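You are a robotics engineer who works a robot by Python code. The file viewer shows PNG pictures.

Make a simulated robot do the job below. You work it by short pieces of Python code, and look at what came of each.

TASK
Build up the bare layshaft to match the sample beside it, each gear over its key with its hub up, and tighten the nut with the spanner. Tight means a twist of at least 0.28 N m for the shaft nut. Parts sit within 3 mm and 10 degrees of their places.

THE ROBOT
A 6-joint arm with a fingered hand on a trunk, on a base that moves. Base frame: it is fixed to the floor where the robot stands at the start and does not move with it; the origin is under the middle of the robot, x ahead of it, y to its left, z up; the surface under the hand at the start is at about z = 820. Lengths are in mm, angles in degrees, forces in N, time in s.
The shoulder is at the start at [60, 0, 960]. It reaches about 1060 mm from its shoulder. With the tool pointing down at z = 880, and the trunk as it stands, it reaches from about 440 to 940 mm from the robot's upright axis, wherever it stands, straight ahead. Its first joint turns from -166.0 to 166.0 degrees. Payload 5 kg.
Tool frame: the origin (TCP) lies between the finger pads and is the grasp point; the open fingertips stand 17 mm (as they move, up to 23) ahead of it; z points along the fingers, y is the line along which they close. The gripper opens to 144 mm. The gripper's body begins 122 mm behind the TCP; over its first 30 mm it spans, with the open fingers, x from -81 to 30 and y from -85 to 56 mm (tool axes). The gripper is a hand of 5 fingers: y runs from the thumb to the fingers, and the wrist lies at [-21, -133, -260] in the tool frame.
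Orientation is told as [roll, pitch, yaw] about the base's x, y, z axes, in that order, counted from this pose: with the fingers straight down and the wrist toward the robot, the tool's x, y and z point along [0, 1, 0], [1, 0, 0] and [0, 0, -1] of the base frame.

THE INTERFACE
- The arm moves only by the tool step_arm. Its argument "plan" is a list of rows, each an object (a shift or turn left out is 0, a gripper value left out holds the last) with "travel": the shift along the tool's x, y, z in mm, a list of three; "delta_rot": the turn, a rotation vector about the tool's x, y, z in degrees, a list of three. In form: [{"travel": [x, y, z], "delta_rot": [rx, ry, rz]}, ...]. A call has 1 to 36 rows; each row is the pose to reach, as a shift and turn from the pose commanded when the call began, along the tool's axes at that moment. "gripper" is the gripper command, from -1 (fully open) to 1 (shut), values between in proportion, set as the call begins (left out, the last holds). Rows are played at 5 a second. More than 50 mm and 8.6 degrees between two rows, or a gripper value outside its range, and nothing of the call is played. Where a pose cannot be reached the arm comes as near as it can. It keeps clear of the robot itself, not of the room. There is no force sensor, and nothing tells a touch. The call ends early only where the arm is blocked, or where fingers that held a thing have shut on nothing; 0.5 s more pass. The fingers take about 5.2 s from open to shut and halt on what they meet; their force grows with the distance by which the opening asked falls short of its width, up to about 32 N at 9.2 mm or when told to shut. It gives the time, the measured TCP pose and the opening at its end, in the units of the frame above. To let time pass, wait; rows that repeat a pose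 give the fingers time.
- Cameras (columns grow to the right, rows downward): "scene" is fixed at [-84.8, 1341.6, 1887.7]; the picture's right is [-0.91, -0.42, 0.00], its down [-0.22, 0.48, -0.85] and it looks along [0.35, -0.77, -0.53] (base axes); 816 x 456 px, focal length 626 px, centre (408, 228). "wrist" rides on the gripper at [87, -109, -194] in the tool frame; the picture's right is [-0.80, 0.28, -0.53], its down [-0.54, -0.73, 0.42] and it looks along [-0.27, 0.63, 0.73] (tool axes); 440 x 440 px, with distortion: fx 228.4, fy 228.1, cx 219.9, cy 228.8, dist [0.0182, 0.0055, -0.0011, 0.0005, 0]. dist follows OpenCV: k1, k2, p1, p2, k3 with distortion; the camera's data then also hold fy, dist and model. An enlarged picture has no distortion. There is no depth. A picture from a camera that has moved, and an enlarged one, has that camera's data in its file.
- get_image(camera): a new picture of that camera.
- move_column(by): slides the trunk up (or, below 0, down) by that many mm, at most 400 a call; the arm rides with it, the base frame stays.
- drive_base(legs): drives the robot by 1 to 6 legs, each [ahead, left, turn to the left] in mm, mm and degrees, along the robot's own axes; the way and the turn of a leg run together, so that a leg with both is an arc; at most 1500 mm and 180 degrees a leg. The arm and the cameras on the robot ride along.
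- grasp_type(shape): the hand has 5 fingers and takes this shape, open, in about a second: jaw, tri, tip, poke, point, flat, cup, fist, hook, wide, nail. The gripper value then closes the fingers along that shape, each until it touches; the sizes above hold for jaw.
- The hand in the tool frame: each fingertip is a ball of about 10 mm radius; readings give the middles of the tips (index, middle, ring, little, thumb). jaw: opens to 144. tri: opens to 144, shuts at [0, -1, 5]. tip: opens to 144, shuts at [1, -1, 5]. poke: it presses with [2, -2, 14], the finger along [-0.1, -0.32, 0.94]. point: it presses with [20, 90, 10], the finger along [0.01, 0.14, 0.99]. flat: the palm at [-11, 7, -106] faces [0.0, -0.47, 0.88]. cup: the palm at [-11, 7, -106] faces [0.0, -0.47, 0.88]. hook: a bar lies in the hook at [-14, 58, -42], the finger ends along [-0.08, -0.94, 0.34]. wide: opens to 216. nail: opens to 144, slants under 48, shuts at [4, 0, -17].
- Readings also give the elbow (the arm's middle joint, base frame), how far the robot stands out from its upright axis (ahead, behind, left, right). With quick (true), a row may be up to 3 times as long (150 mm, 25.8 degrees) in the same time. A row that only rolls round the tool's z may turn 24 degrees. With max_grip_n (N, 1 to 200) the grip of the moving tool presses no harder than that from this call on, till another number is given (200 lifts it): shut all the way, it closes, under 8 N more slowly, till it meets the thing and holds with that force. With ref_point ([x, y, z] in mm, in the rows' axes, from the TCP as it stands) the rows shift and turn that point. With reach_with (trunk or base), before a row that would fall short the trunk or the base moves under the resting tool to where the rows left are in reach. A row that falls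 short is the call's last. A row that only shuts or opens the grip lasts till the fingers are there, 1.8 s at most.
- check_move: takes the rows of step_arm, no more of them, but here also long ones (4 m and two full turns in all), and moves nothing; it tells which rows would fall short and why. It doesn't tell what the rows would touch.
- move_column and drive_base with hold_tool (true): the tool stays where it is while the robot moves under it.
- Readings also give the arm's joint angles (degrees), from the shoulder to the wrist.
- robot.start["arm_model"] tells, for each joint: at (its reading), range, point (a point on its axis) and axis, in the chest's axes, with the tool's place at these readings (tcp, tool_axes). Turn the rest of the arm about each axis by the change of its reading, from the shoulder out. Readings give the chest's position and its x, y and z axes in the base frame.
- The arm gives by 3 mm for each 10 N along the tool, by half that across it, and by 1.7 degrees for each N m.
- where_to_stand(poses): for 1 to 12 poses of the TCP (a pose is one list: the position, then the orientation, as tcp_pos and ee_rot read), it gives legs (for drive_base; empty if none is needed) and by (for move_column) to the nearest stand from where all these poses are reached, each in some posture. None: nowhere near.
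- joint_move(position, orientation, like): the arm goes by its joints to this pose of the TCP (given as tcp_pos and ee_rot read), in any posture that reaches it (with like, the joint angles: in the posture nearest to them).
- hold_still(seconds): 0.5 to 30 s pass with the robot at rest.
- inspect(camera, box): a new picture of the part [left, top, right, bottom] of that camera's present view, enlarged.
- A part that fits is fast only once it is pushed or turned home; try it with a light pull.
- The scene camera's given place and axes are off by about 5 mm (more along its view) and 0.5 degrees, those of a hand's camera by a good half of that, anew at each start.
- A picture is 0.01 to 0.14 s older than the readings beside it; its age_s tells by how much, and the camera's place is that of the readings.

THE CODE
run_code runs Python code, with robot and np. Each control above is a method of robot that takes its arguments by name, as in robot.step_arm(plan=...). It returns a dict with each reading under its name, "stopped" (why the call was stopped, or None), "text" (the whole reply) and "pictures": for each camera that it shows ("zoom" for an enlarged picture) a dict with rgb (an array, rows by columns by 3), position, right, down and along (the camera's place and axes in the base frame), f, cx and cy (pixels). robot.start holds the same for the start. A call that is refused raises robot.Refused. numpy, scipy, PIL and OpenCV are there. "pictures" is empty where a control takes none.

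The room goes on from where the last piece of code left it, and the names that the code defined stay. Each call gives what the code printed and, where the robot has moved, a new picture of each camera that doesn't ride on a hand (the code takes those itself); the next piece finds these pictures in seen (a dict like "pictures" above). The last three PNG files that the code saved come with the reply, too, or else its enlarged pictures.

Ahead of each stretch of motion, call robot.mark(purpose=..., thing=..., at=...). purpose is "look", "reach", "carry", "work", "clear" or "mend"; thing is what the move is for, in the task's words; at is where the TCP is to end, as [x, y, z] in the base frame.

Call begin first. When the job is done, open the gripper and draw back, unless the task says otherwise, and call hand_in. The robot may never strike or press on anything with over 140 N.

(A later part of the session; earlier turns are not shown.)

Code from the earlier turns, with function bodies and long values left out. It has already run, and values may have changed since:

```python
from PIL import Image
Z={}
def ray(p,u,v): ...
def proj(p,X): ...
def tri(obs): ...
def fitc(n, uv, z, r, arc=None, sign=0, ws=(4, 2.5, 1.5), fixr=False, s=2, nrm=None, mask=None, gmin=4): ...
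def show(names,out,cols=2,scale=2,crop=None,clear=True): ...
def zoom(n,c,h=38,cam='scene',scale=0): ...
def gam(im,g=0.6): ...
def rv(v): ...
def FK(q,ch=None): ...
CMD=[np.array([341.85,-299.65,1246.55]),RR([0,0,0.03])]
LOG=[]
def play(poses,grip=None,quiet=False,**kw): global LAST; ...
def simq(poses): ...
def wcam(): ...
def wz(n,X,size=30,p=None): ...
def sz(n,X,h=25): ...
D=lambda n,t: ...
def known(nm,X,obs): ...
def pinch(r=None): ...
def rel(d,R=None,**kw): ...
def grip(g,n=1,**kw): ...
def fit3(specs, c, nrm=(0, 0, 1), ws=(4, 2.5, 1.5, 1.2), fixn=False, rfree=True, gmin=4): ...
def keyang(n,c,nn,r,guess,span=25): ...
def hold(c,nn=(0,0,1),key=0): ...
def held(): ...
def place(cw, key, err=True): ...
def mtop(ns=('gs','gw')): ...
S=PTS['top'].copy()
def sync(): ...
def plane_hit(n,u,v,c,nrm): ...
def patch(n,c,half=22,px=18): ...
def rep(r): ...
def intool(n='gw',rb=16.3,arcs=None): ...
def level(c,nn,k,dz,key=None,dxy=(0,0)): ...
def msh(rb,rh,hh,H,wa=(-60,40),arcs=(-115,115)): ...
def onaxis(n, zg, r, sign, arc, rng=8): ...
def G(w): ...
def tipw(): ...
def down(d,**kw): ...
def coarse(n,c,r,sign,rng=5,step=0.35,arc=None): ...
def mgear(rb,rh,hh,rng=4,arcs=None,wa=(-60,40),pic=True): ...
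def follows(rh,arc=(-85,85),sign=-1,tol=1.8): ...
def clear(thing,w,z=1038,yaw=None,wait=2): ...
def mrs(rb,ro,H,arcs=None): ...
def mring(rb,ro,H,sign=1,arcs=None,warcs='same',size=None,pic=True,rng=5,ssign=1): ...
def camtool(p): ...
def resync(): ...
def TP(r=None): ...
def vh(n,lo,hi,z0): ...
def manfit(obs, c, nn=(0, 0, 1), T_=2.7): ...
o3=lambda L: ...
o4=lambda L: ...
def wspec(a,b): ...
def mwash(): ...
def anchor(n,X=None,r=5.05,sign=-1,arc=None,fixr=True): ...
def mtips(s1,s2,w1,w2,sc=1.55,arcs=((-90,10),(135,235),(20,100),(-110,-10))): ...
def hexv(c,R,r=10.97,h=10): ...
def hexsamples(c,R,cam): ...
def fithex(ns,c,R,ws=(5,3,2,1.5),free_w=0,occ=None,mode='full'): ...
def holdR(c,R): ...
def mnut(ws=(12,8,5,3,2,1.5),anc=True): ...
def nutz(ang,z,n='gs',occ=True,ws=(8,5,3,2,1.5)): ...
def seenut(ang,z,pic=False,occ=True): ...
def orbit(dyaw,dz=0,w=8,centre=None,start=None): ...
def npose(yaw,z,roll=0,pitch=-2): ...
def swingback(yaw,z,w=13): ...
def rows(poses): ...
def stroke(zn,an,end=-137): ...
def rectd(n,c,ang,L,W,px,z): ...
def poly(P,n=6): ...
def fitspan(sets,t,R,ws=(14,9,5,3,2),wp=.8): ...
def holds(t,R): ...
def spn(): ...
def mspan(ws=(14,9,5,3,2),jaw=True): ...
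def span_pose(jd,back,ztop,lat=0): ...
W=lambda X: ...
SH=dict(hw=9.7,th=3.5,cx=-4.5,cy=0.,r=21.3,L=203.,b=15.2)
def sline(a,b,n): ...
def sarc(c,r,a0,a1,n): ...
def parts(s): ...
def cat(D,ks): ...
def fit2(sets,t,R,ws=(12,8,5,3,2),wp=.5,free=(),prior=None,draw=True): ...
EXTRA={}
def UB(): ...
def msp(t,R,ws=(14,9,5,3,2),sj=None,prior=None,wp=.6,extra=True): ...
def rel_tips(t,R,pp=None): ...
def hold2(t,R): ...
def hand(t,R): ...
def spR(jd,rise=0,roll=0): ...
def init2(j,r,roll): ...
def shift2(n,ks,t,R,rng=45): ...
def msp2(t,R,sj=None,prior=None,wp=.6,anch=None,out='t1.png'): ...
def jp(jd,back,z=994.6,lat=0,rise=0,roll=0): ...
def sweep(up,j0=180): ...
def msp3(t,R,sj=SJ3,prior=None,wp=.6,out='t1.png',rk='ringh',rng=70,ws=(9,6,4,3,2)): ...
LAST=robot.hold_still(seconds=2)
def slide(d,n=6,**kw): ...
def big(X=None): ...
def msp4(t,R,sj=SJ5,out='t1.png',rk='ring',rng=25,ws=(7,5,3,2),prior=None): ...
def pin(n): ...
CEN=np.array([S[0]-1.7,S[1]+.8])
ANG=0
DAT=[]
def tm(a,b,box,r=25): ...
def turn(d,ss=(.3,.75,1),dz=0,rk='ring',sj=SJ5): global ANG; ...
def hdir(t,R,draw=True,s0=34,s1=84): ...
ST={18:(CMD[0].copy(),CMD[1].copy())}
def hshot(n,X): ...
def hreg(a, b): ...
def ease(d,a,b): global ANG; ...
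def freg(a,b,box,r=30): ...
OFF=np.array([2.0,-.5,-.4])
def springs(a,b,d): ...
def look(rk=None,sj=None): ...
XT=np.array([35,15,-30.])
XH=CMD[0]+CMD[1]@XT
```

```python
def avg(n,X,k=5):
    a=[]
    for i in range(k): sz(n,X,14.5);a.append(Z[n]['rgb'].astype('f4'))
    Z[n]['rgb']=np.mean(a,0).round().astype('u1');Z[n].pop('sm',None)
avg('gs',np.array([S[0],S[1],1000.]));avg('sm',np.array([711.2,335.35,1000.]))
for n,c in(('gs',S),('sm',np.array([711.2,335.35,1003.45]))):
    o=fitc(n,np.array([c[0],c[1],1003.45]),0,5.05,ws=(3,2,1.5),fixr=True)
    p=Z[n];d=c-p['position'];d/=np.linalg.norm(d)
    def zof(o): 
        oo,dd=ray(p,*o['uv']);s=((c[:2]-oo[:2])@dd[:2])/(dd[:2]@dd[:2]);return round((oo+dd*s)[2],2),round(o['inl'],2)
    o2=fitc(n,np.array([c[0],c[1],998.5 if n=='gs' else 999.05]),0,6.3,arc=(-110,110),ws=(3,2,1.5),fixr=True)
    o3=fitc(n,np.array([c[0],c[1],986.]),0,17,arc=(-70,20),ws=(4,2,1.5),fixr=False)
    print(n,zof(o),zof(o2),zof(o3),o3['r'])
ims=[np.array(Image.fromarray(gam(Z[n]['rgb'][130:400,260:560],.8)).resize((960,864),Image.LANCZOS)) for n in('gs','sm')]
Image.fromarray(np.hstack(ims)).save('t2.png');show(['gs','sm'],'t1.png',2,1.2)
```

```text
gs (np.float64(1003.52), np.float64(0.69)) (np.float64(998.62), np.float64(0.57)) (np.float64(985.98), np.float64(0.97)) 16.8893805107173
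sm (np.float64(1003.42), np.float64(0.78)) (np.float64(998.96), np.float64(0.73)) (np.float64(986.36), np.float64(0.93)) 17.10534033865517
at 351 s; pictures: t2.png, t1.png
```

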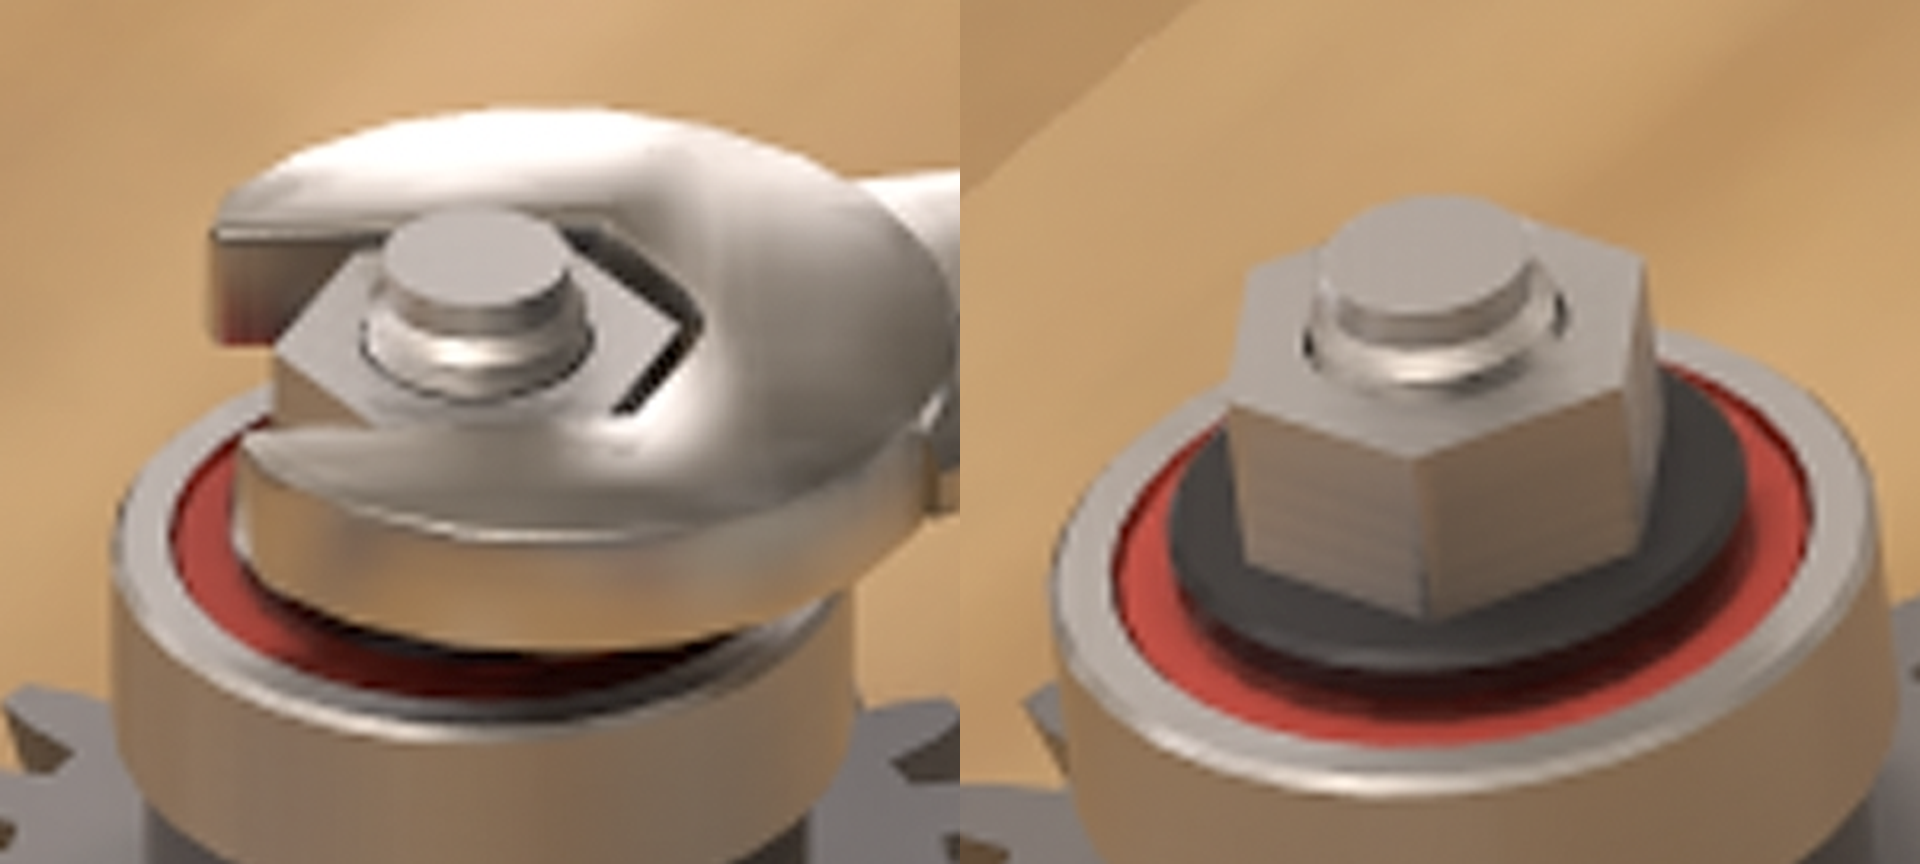

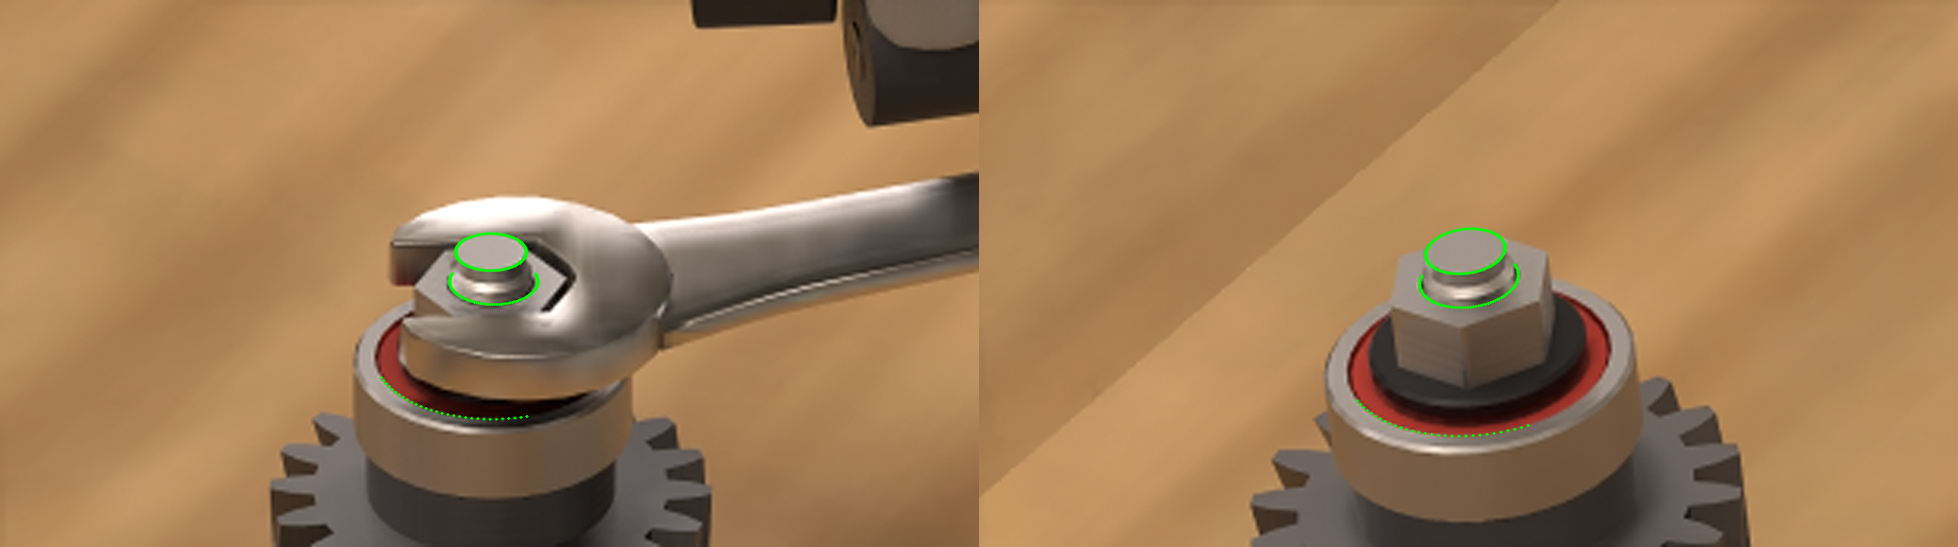

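```python
Z['W']=wcam();show(['W'],'t1.png',1,2.5)
for p_,R_,r_ in LOG[-6:]: print(r_['clock'],(np.array(r_['tcp_pos'])-p_).round(1),r_['chest position'],r_['chest axes'],r_['joint angles'])
```

```text
343.4 [ 2.7 -0.9  0.3] [1.5, -1.0, 1058.5] [[1.0, 0.0001, -0.0013], [-0.0001, 1.0, -0.0002], [0.0013, 0.0002, 1.0]] [1.4, 32.9, 0.0, 76.8, -66.4, 146.8, 113.4]
345.1 [ 2.8 -0.5 -0.6] [1.5, -1.0, 1058.5] [[1.0, 0.0, -0.0012], [0.0, 1.0, -0.0002], [0.0012, 0.0002, 1.0]] [6.5, 29.0, 0.0, 82.8, -53.0, 143.8, 130.6]
346.5 [ 1.5 -0.2 -1.2] [1.4, -1.1, 1058.5] [[1.0, 0.0, -0.0012], [0.0, 1.0, -0.0001], [0.0012, 0.0001, 1.0]] [6.0, 29.2, 0.0, 82.4, -53.9, 143.7, 129.6]
347.6 [ 1.6  0.7 -1.4] [1.4, -1.2, 1058.5] [[1.0, 0.0, -0.0011], [0.0, 1.0, 0.0], [0.0011, 0.0, 1.0]] [6.3, 29.0, 0.0, 82.8, -53.0, 143.4, 130.7]
349.1 [ 2.  -0.9  1. ] [1.3, -1.1, 1058.5] [[1.0, 0.0, -0.0011], [0.0, 1.0, -0.0001], [0.0011, 0.0001, 1.0]] [9.9, 24.5, 0.0, 89.6, -39.3, 136.3, 147.1]
350.5 [ 1.8 -0.4 -0.8] [1.3, -1.0, 1058.5] [[1.0, 0.0001, -0.001], [-0.0001, 1.0, -0.0002], [0.001, 0.0002, 1.0]] [13.0, 18.9, 0.0, 97.5, -24.9, 126.8, 164.7]
at 351 s; pictures: t1.png
```

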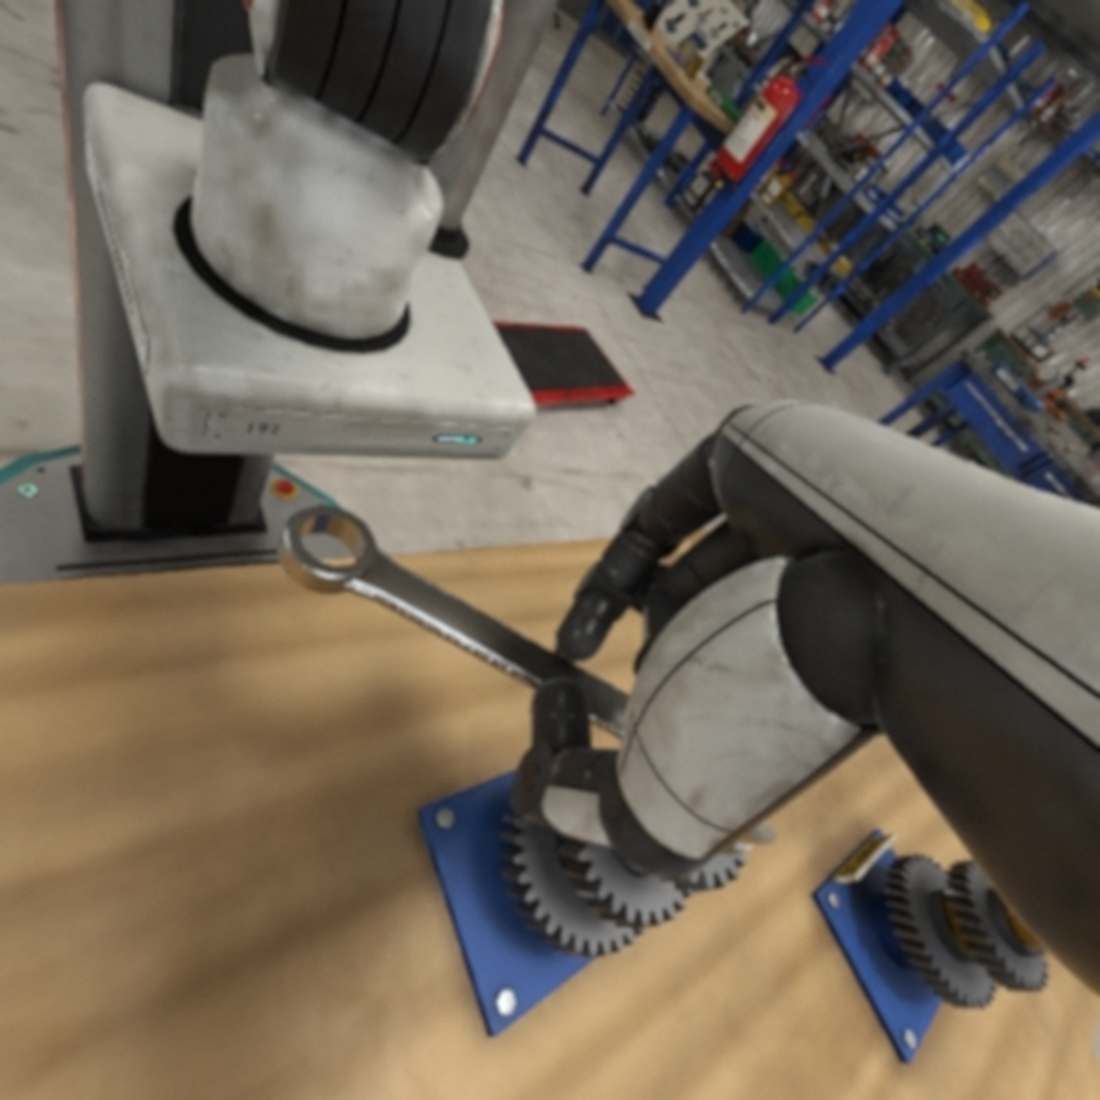

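```python
A=[];Y=[];TT=[]
for p_,R_,r_ in LOG:
    if 'chest axes' not in r_: continue
    ch=np.array(r_['chest position']);a,b,J=FK(np.array(r_['joint angles']),np.array([0,0,ch[2]]))
    A.append([J[3],J[6],a]);Y.append(r_['chest axes'][2][:2]+list(ch));TT.append(r_['clock'])
A=np.array(A);Y=np.array(Y);TT=np.array(TT);ok=(TT>150)&(TT<340)&(abs(TT-282)>1.5)
CO=[]
for k_ in(0,1):
    M=np.c_[A[:,0,k_],(A[:,1,k_]*.8+A[:,2,k_]*.2),np.ones(len(A))];c=np.linalg.lstsq(M[ok],Y[ok,k_],rcond=None)[0];CO.append(c);res=(Y[:,k_]-M@c)*1e4
    print(k_,c*1e6,'rms',res[ok].std().round(2),'event',res[abs(TT-280)<3].round(1),'late',res[TT>329].round(1))
print(TT[TT>329])
SPOT={'head':(655,78),'col':(703,188),'chest':(520,355),'base':(478,418)}
def body(tag):
    for k_,c in SPOT.items():
        a=[]
        for i in range(4): zoom(k_+tag,c,19);a.append(Z[k_+tag]['rgb'].astype('f4'))
        Z[k_+tag]['avg']=np.mean(a,0)
body('0');show([k_+'0' for k_ in SPOT],'t1.png',2,1)
```

```text
0 [   1.37    2.51 -717.52] rms 1.11 event [0.3 0.4 3.7 0.5] late [ 1.8  1.5  1.7  1.7  0.9  0.2  1.1  1.2  0.8  0.8  0.7 -0.2  0.8  1.1]
1 [  0.56   2.46 370.17] rms 1.4 event [-0.2  0.2  7.7  0.5] late [ 0.7  0.5  0.5 -0.6  0.2 -0.8  0.5  0.2 -0.9 -0.1 -1.2 -2.2 -0.8  0.4]
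[330.1 332.1 335.4 336.5 338.5 339.8 341.  342.2 343.4 345.1 346.5 347.6 349.1 350.5]
at 351 s; pictures: t1.png
```

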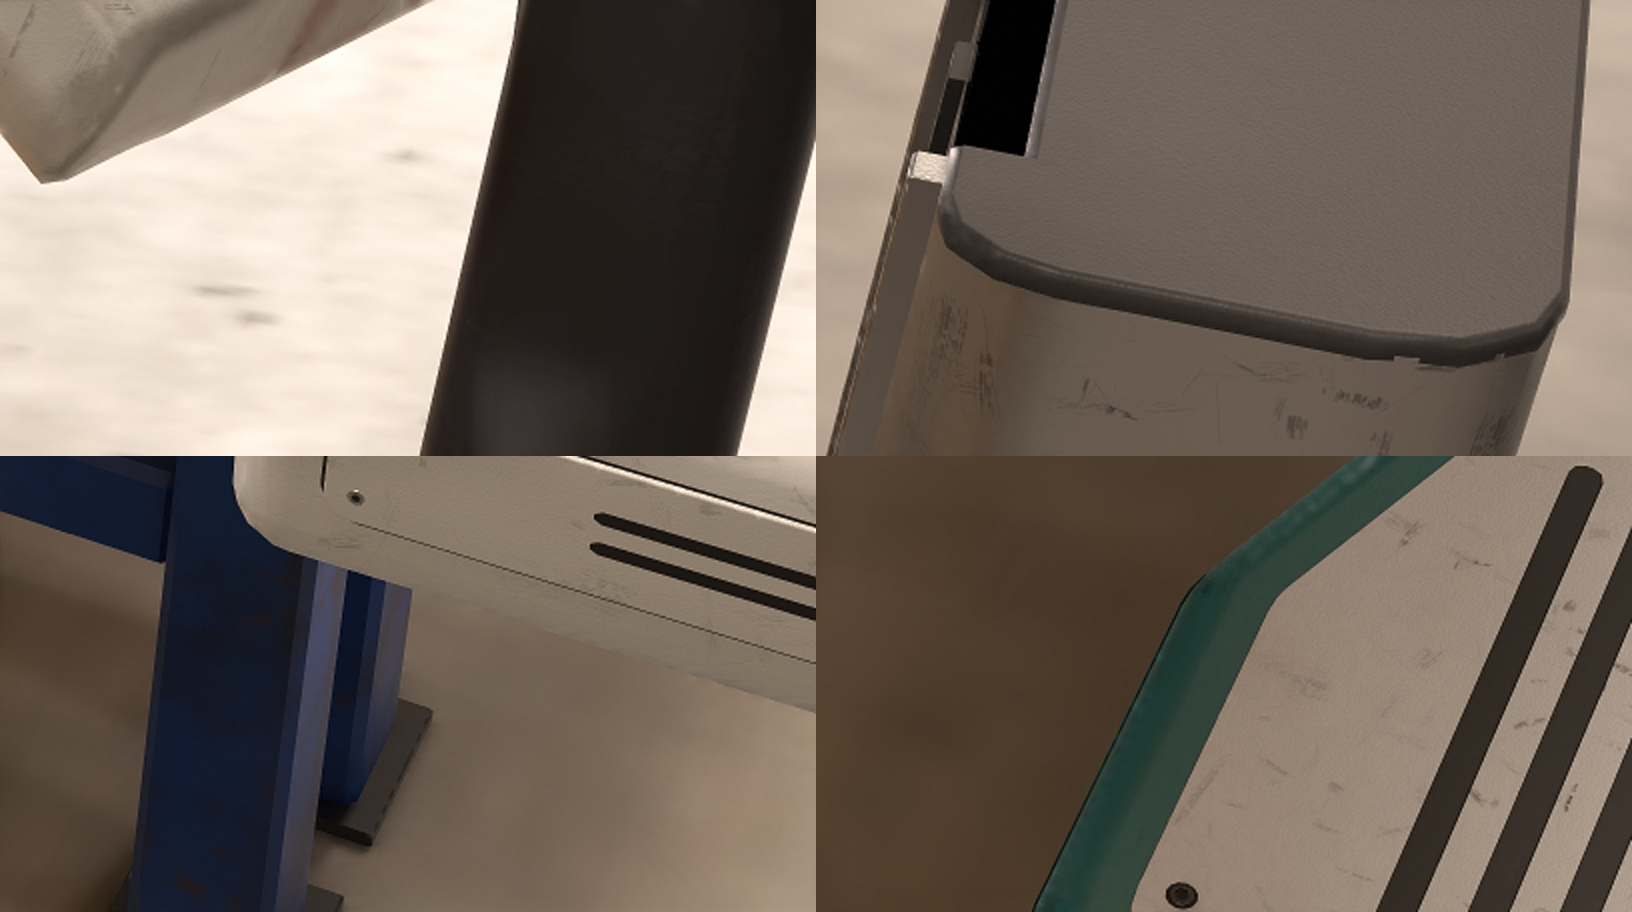

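```python
SPOT['head']=(672,30);body('a')
LAST=robot.hold_still(seconds=1.5);print(LAST['chest position'],LAST['chest axes'])
body('0');hshot('h0',XH)
C=np.r_[CEN,0];p0,R0_=CMD[0].copy(),CMD[1].copy();d=-2.6
play([(C+rv([0,0,-d*s])@(p0-C),rv([0,0,-d*s])@R0_) for s in (.15,.45,.75,.93,1)],quiet=True);ANG+=d;print(LAST['chest position'],LAST['chest axes'])
body('b')
LAST=robot.hold_still(seconds=1.5);print(LAST['chest position'],LAST['chest axes'])
body('1');hshot('h1',XH)
BB={'head':(380,60,700,420),'col':(60,100,790,400),'chest':(230,5,700,130),'base':(380,40,800,450)}
for k_ in SPOT: print(k_,[freg(k_+'1',k_+x,BB[k_],r=12) for x in 'a0b'])
FE={'dip':((200,360,360,430),[5,38,-24]),'pip':((260,170,420,320),[5,60,-50]),'ring':((620,170,810,325),[104,0,-10])}
springs('h0','h1',d);print(proj(Z['h0'],XH+CMD[1][:,1]*[1,1,0])-proj(Z['h0'],XH))
pin('pc');show(['head1','pc'],'t1.png',2,1.2)
```

```text
[1.3, -1.0, 1058.5] [[1.0, 0.0, -0.001], [0.0, 1.0, -0.0001], [0.001, 0.0001, 1.0]]
[1.3, -1.0, 1058.5] [[1.0, 0.0, -0.001], [0.0, 1.0, -0.0002], [0.001, 0.0002, 1.0]]
[1.3, -1.0, 1058.5] [[1.0, 0.0, -0.001], [0.0, 1.0, -0.0002], [0.001, 0.0002, 1.0]]
head [array([-0.12, -0.16]), array([ 0.06, -0.26]), array([-0.21, -0.02])]
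col [array([-0.15, -0.17]), array([ 0.05, -0.23]), array([-0.08, -0.03])]
chest [array([-0.05, -0.08]), array([ 0.11, -0.23]), array([-0.06, -0.  ])]
base [array([-0.12, -0.03]), array([ 0.05, -0.01]), array([ 0.01, -0.02])]
dip [292. 346.] exp [ -2.25 -15.44] seen [ -0.33 -15.07] short by mm 0.41
pip [339. 260.] exp [  2.43 -16.37] seen [  4.46 -17.78] short by mm 0.43
ring [723. 218.] exp [-22.99 -24.75] seen [-24.45 -19.58] short by mm -0.31
[2.56 2.7 ]
at 355 s; pictures: scene, t1.png
```

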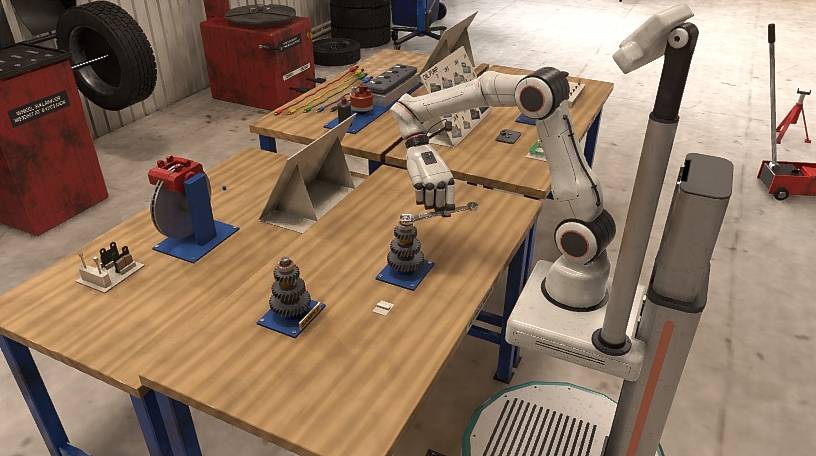

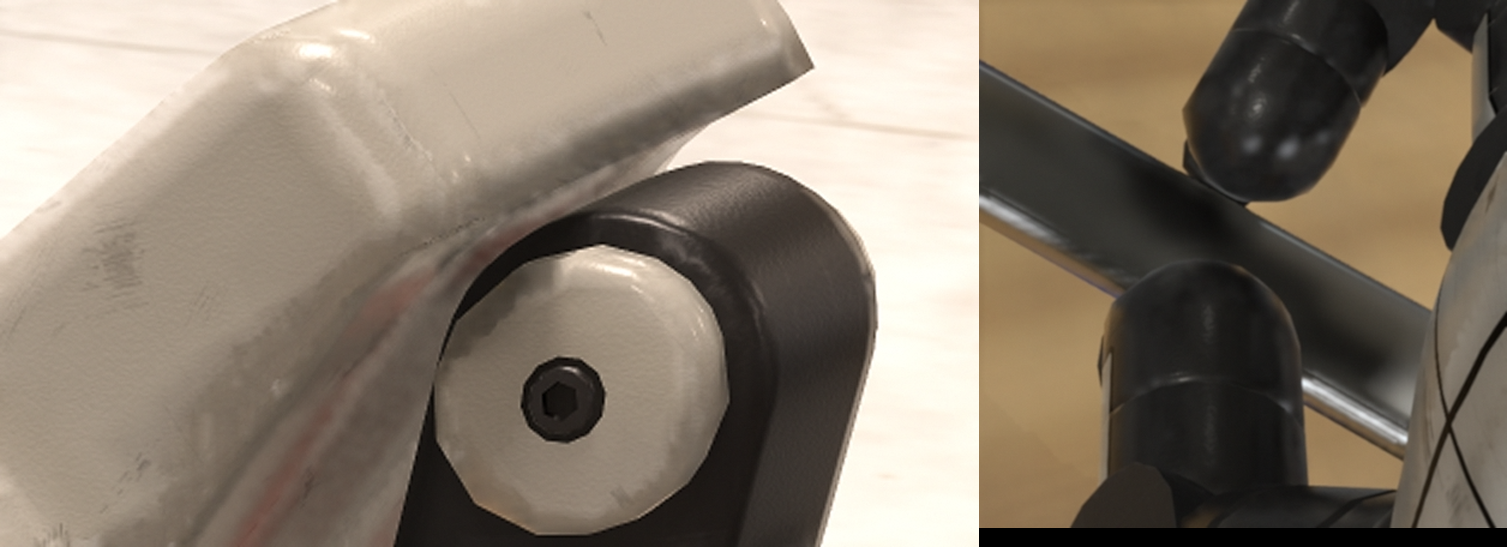

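```python
Z['ha']=dict(avg=np.array(Image.open('t0.png').convert('RGB')).astype('f4'))
for k_,(box,X) in FE.items(): print(k_,freg('ha','h0',box,r=10))
t24,R24=look()
for jd in (213.7,153.7,93.7):
    hold2(t24,R24);seq=[hand(*jp(33.7,28))]+[hand(*jp(a,34)) for a in np.linspace(40,jd,12)];simq(seq)
```

```text
dip [ 0.47 -0.51]
pip [0.87 0.12]
ring [2.23 2.15]
[ 387.18 -112.6   997.62] [0.58, 0.58]
jaw [525.09  39.36 997.26] dir 33.2 ring [ 387.21 -110.59  992.54] rise -1.3 roll 1.2 inl [0.62, 0.83, 0.98] ws [-0.06 -2.34 -0.3 ] {}
ANG 84.4 lag -0.8 back -0.16 tool err [-0.87  0.06  0.9 ] index px [ 0.01 -0.15]
rows 13 end q [-27.   9.   0. 111. -69.  61.  84.] margin 13 max step 17.1
rows 13 end q [-16.  32.   0.  80. -75. 110.  90.] margin 13 max step 11.2
rows 13 end q [  1.  35.   0.  74. -75. 146. 103.] margin 13 max step 7.2
at 355 s; pictures: t1.png
```

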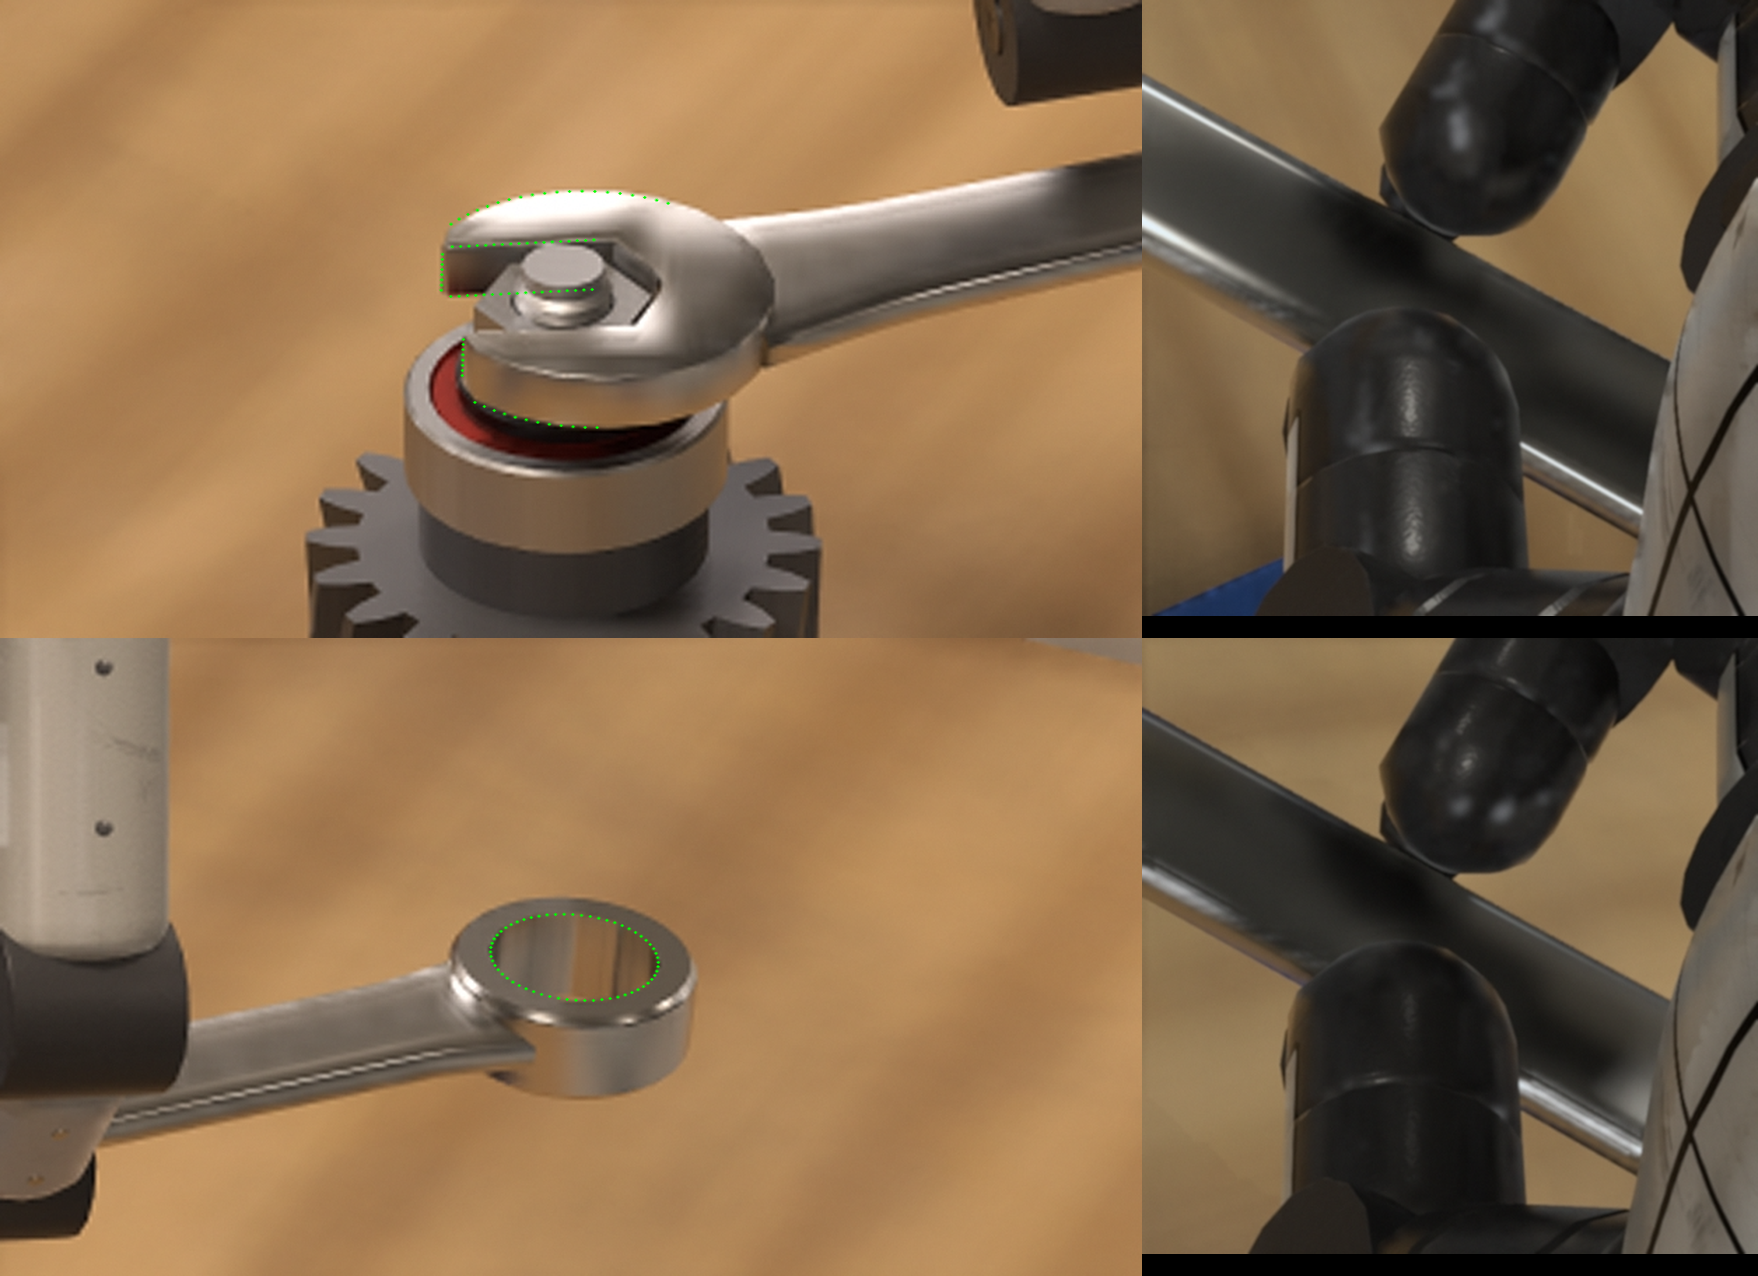

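```python
hold2(t24,R24);pin('pd');Z['wr0']=None
d=np.array([np.cos(np.radians(33.5)),np.sin(np.radians(33.5)),0])
robot.mark(purpose='work',thing='shaft nut',at=[float(x) for x in hand(*jp(153.7,0))[0]])
slide(-28*d,10)
SJ6=['inRt','inRb','inLt','ofL','outRt','tvR','tvL']
t25,R25=msp4(*spn(),sj=SJ6,rng=35);pin('pc');show(['pb','pd','pc'],'t3.png',3,1.45)
print(seenut(33.7,998.5,occ=False));show(['gs'],'t2.png',1,1.6)
```

```text
t 356.9 tcp [430.3, -49.0, 986.5] [1.4, -5.8, 137.7] err [ 0.91 -0.72 -1.61] [ 0.34  0.02 -0.14] w 10.2 
  tips [[5.1, 15.7, -14.5], [4.4, -18.1, -17.0]] world [[416.6, -43.0, 1002.6], [442.2, -65.2, 1001.7]] q [15, 17, 0, 100, -28, 128, 160]
jaw [501.62  23.59 996.22] dir 33.5 ring [ 364.5  -127.03  991.04] rise -1.5 roll 1.7 inl [0.82, 0.97, 0.78] ws [-1.26 -1.85  0.41] {}
back 28.09 lat -0.23 z 996.22 grip shift [ 0.27 -0.75  1.21]
nut top [524.95  39.27 998.37] lean [-0.  0.] vertex 31.8 inl [0.72] wshift [0. 0. 0.]
(np.float64(998.3688180365083), np.float64(31.84181850773175))
at 357 s; pictures: scene, t1.png, t3.png, t2.png
```

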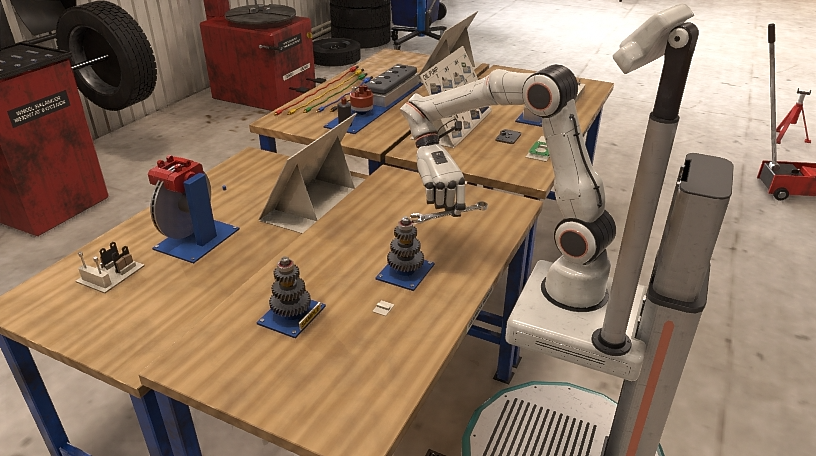

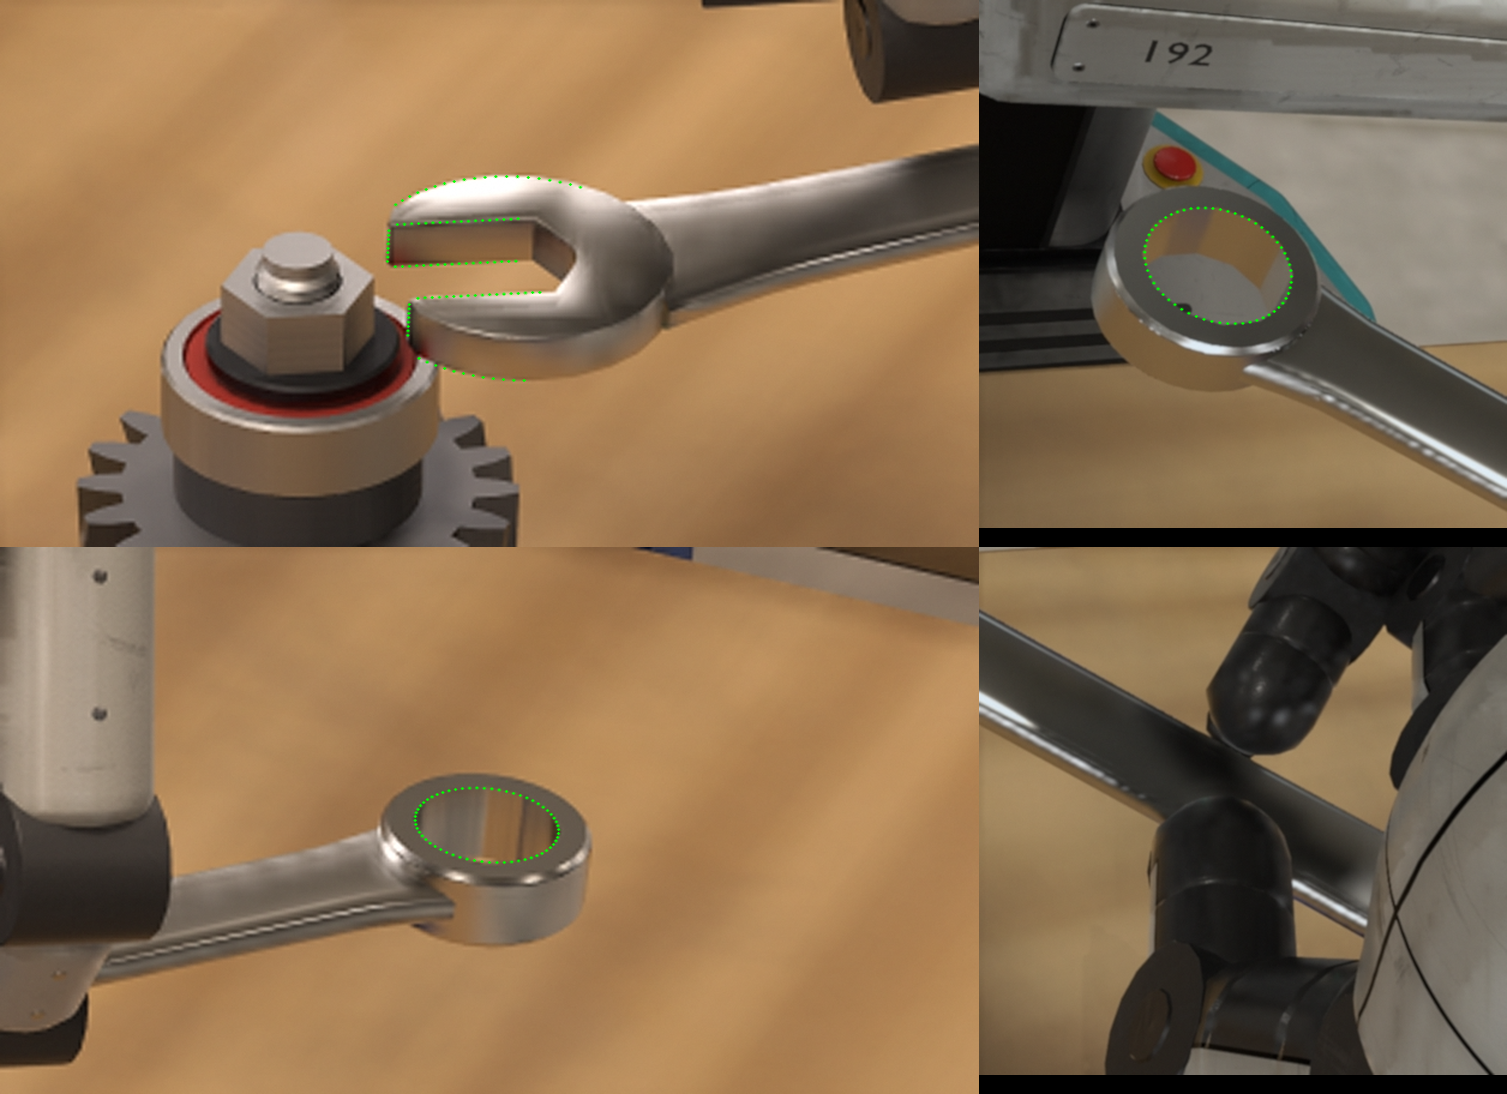

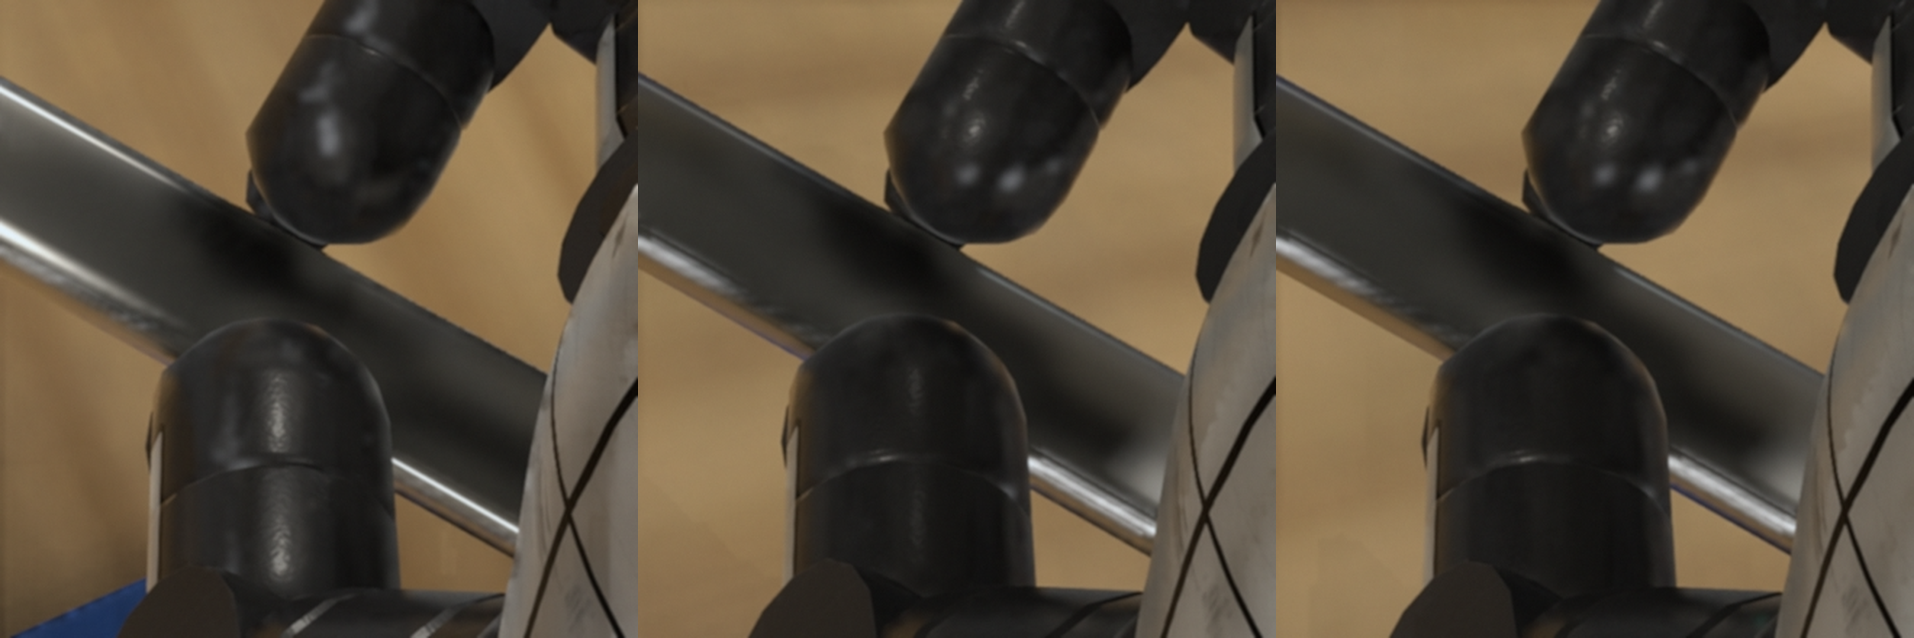

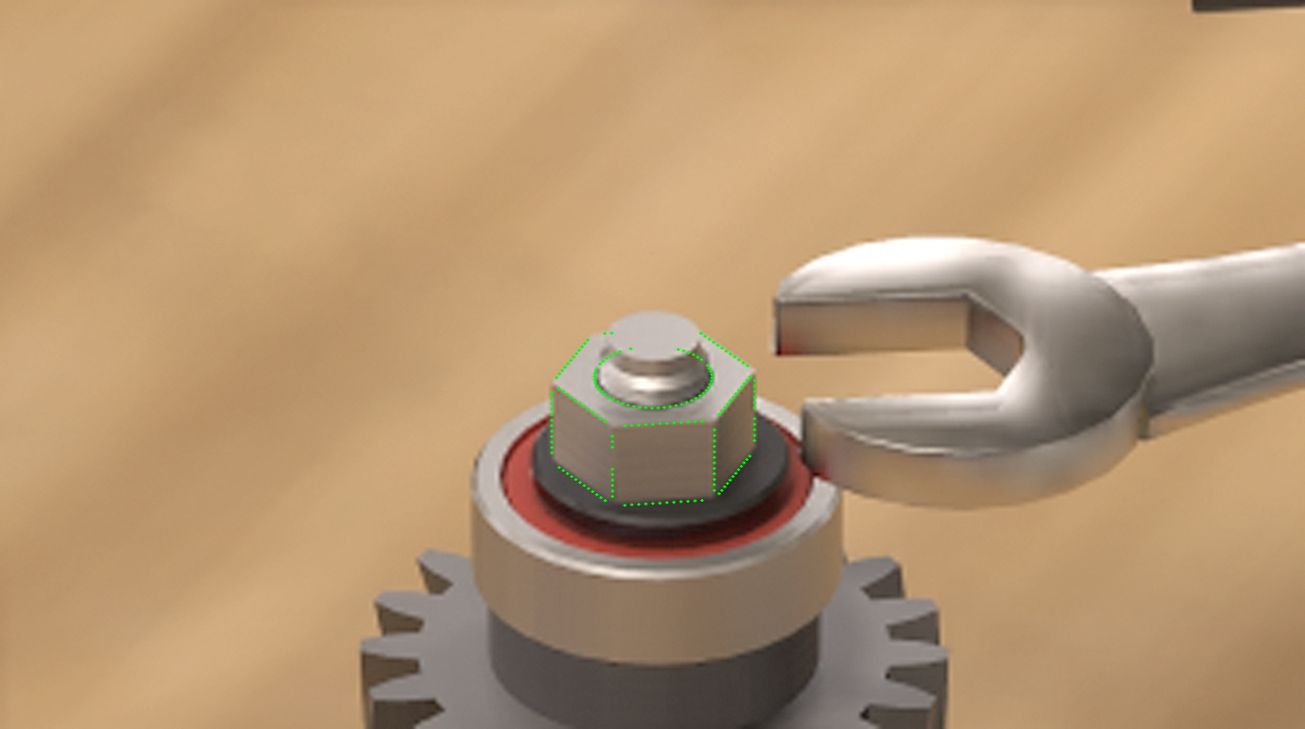

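```python
CMD[0]=CMD[0]+[1.8,-.6,-.5];CEN=S[:2].copy();OFF=np.zeros(3)
hold2(t25+[0,.2,.3],R25);JA=152.8
n=30;poses=[]
for i in range(1,n+1):
    s=i/n;s=s*s*(3-2*s)
    poses.append(hand(*jp(33.5+(JA-33.5)*s,28+2*np.sin(np.pi*s)-1.5*s,996.5-1.5*s,0,-1.5*(1-s),1.7-1.2*s)))
simq(poses);print(poses[0][0]-CMD[0])
play(poses)
SJ7=['inLt','inRt','thLt','thLb','outRb','vL','obL','back']
t26,R26=msp4(*spn(),sj=SJ7,rng=45);pin('pc');show(['pb','pc'],'t3.png',3,1.45);big(np.array([S[0]+10,S[1]-5,995]))
```

```text
rows 30 end q [-16.  31.   0.  80. -75. 111.  91.] margin 12 max step 5.4
[ 0.58 -0.62 -0.09]
t 363.8 tcp [645.9, 2.3, 988.0] [2.9, -6.9, -103.0] err [-0.62  1.15 -0.73] [-0.06  0.22 -0.01] w 10.2 
  tips [[5.8, 16.7, -14.6], [2.8, -18.7, -17.0]] world [[647.5, -13.2, 1004.8], [652.4, 22.0, 1002.7]] q [-16, 31, 0, 81, -75, 110, 91]
jaw [548.62  25.87 994.76] dir 153.6 ring [747.74 -17.33 994.56] rise -0.1 roll 1.7 inl [0.87, 0.98, 0.98] ws [ 0.98  0.63 -0.29] {}
back 27.16 lat 1.46 z 994.76 grip shift [ 0.36 -0.16  0.35]
at 364 s; pictures: scene, t1.png, t3.png, t2.png
```

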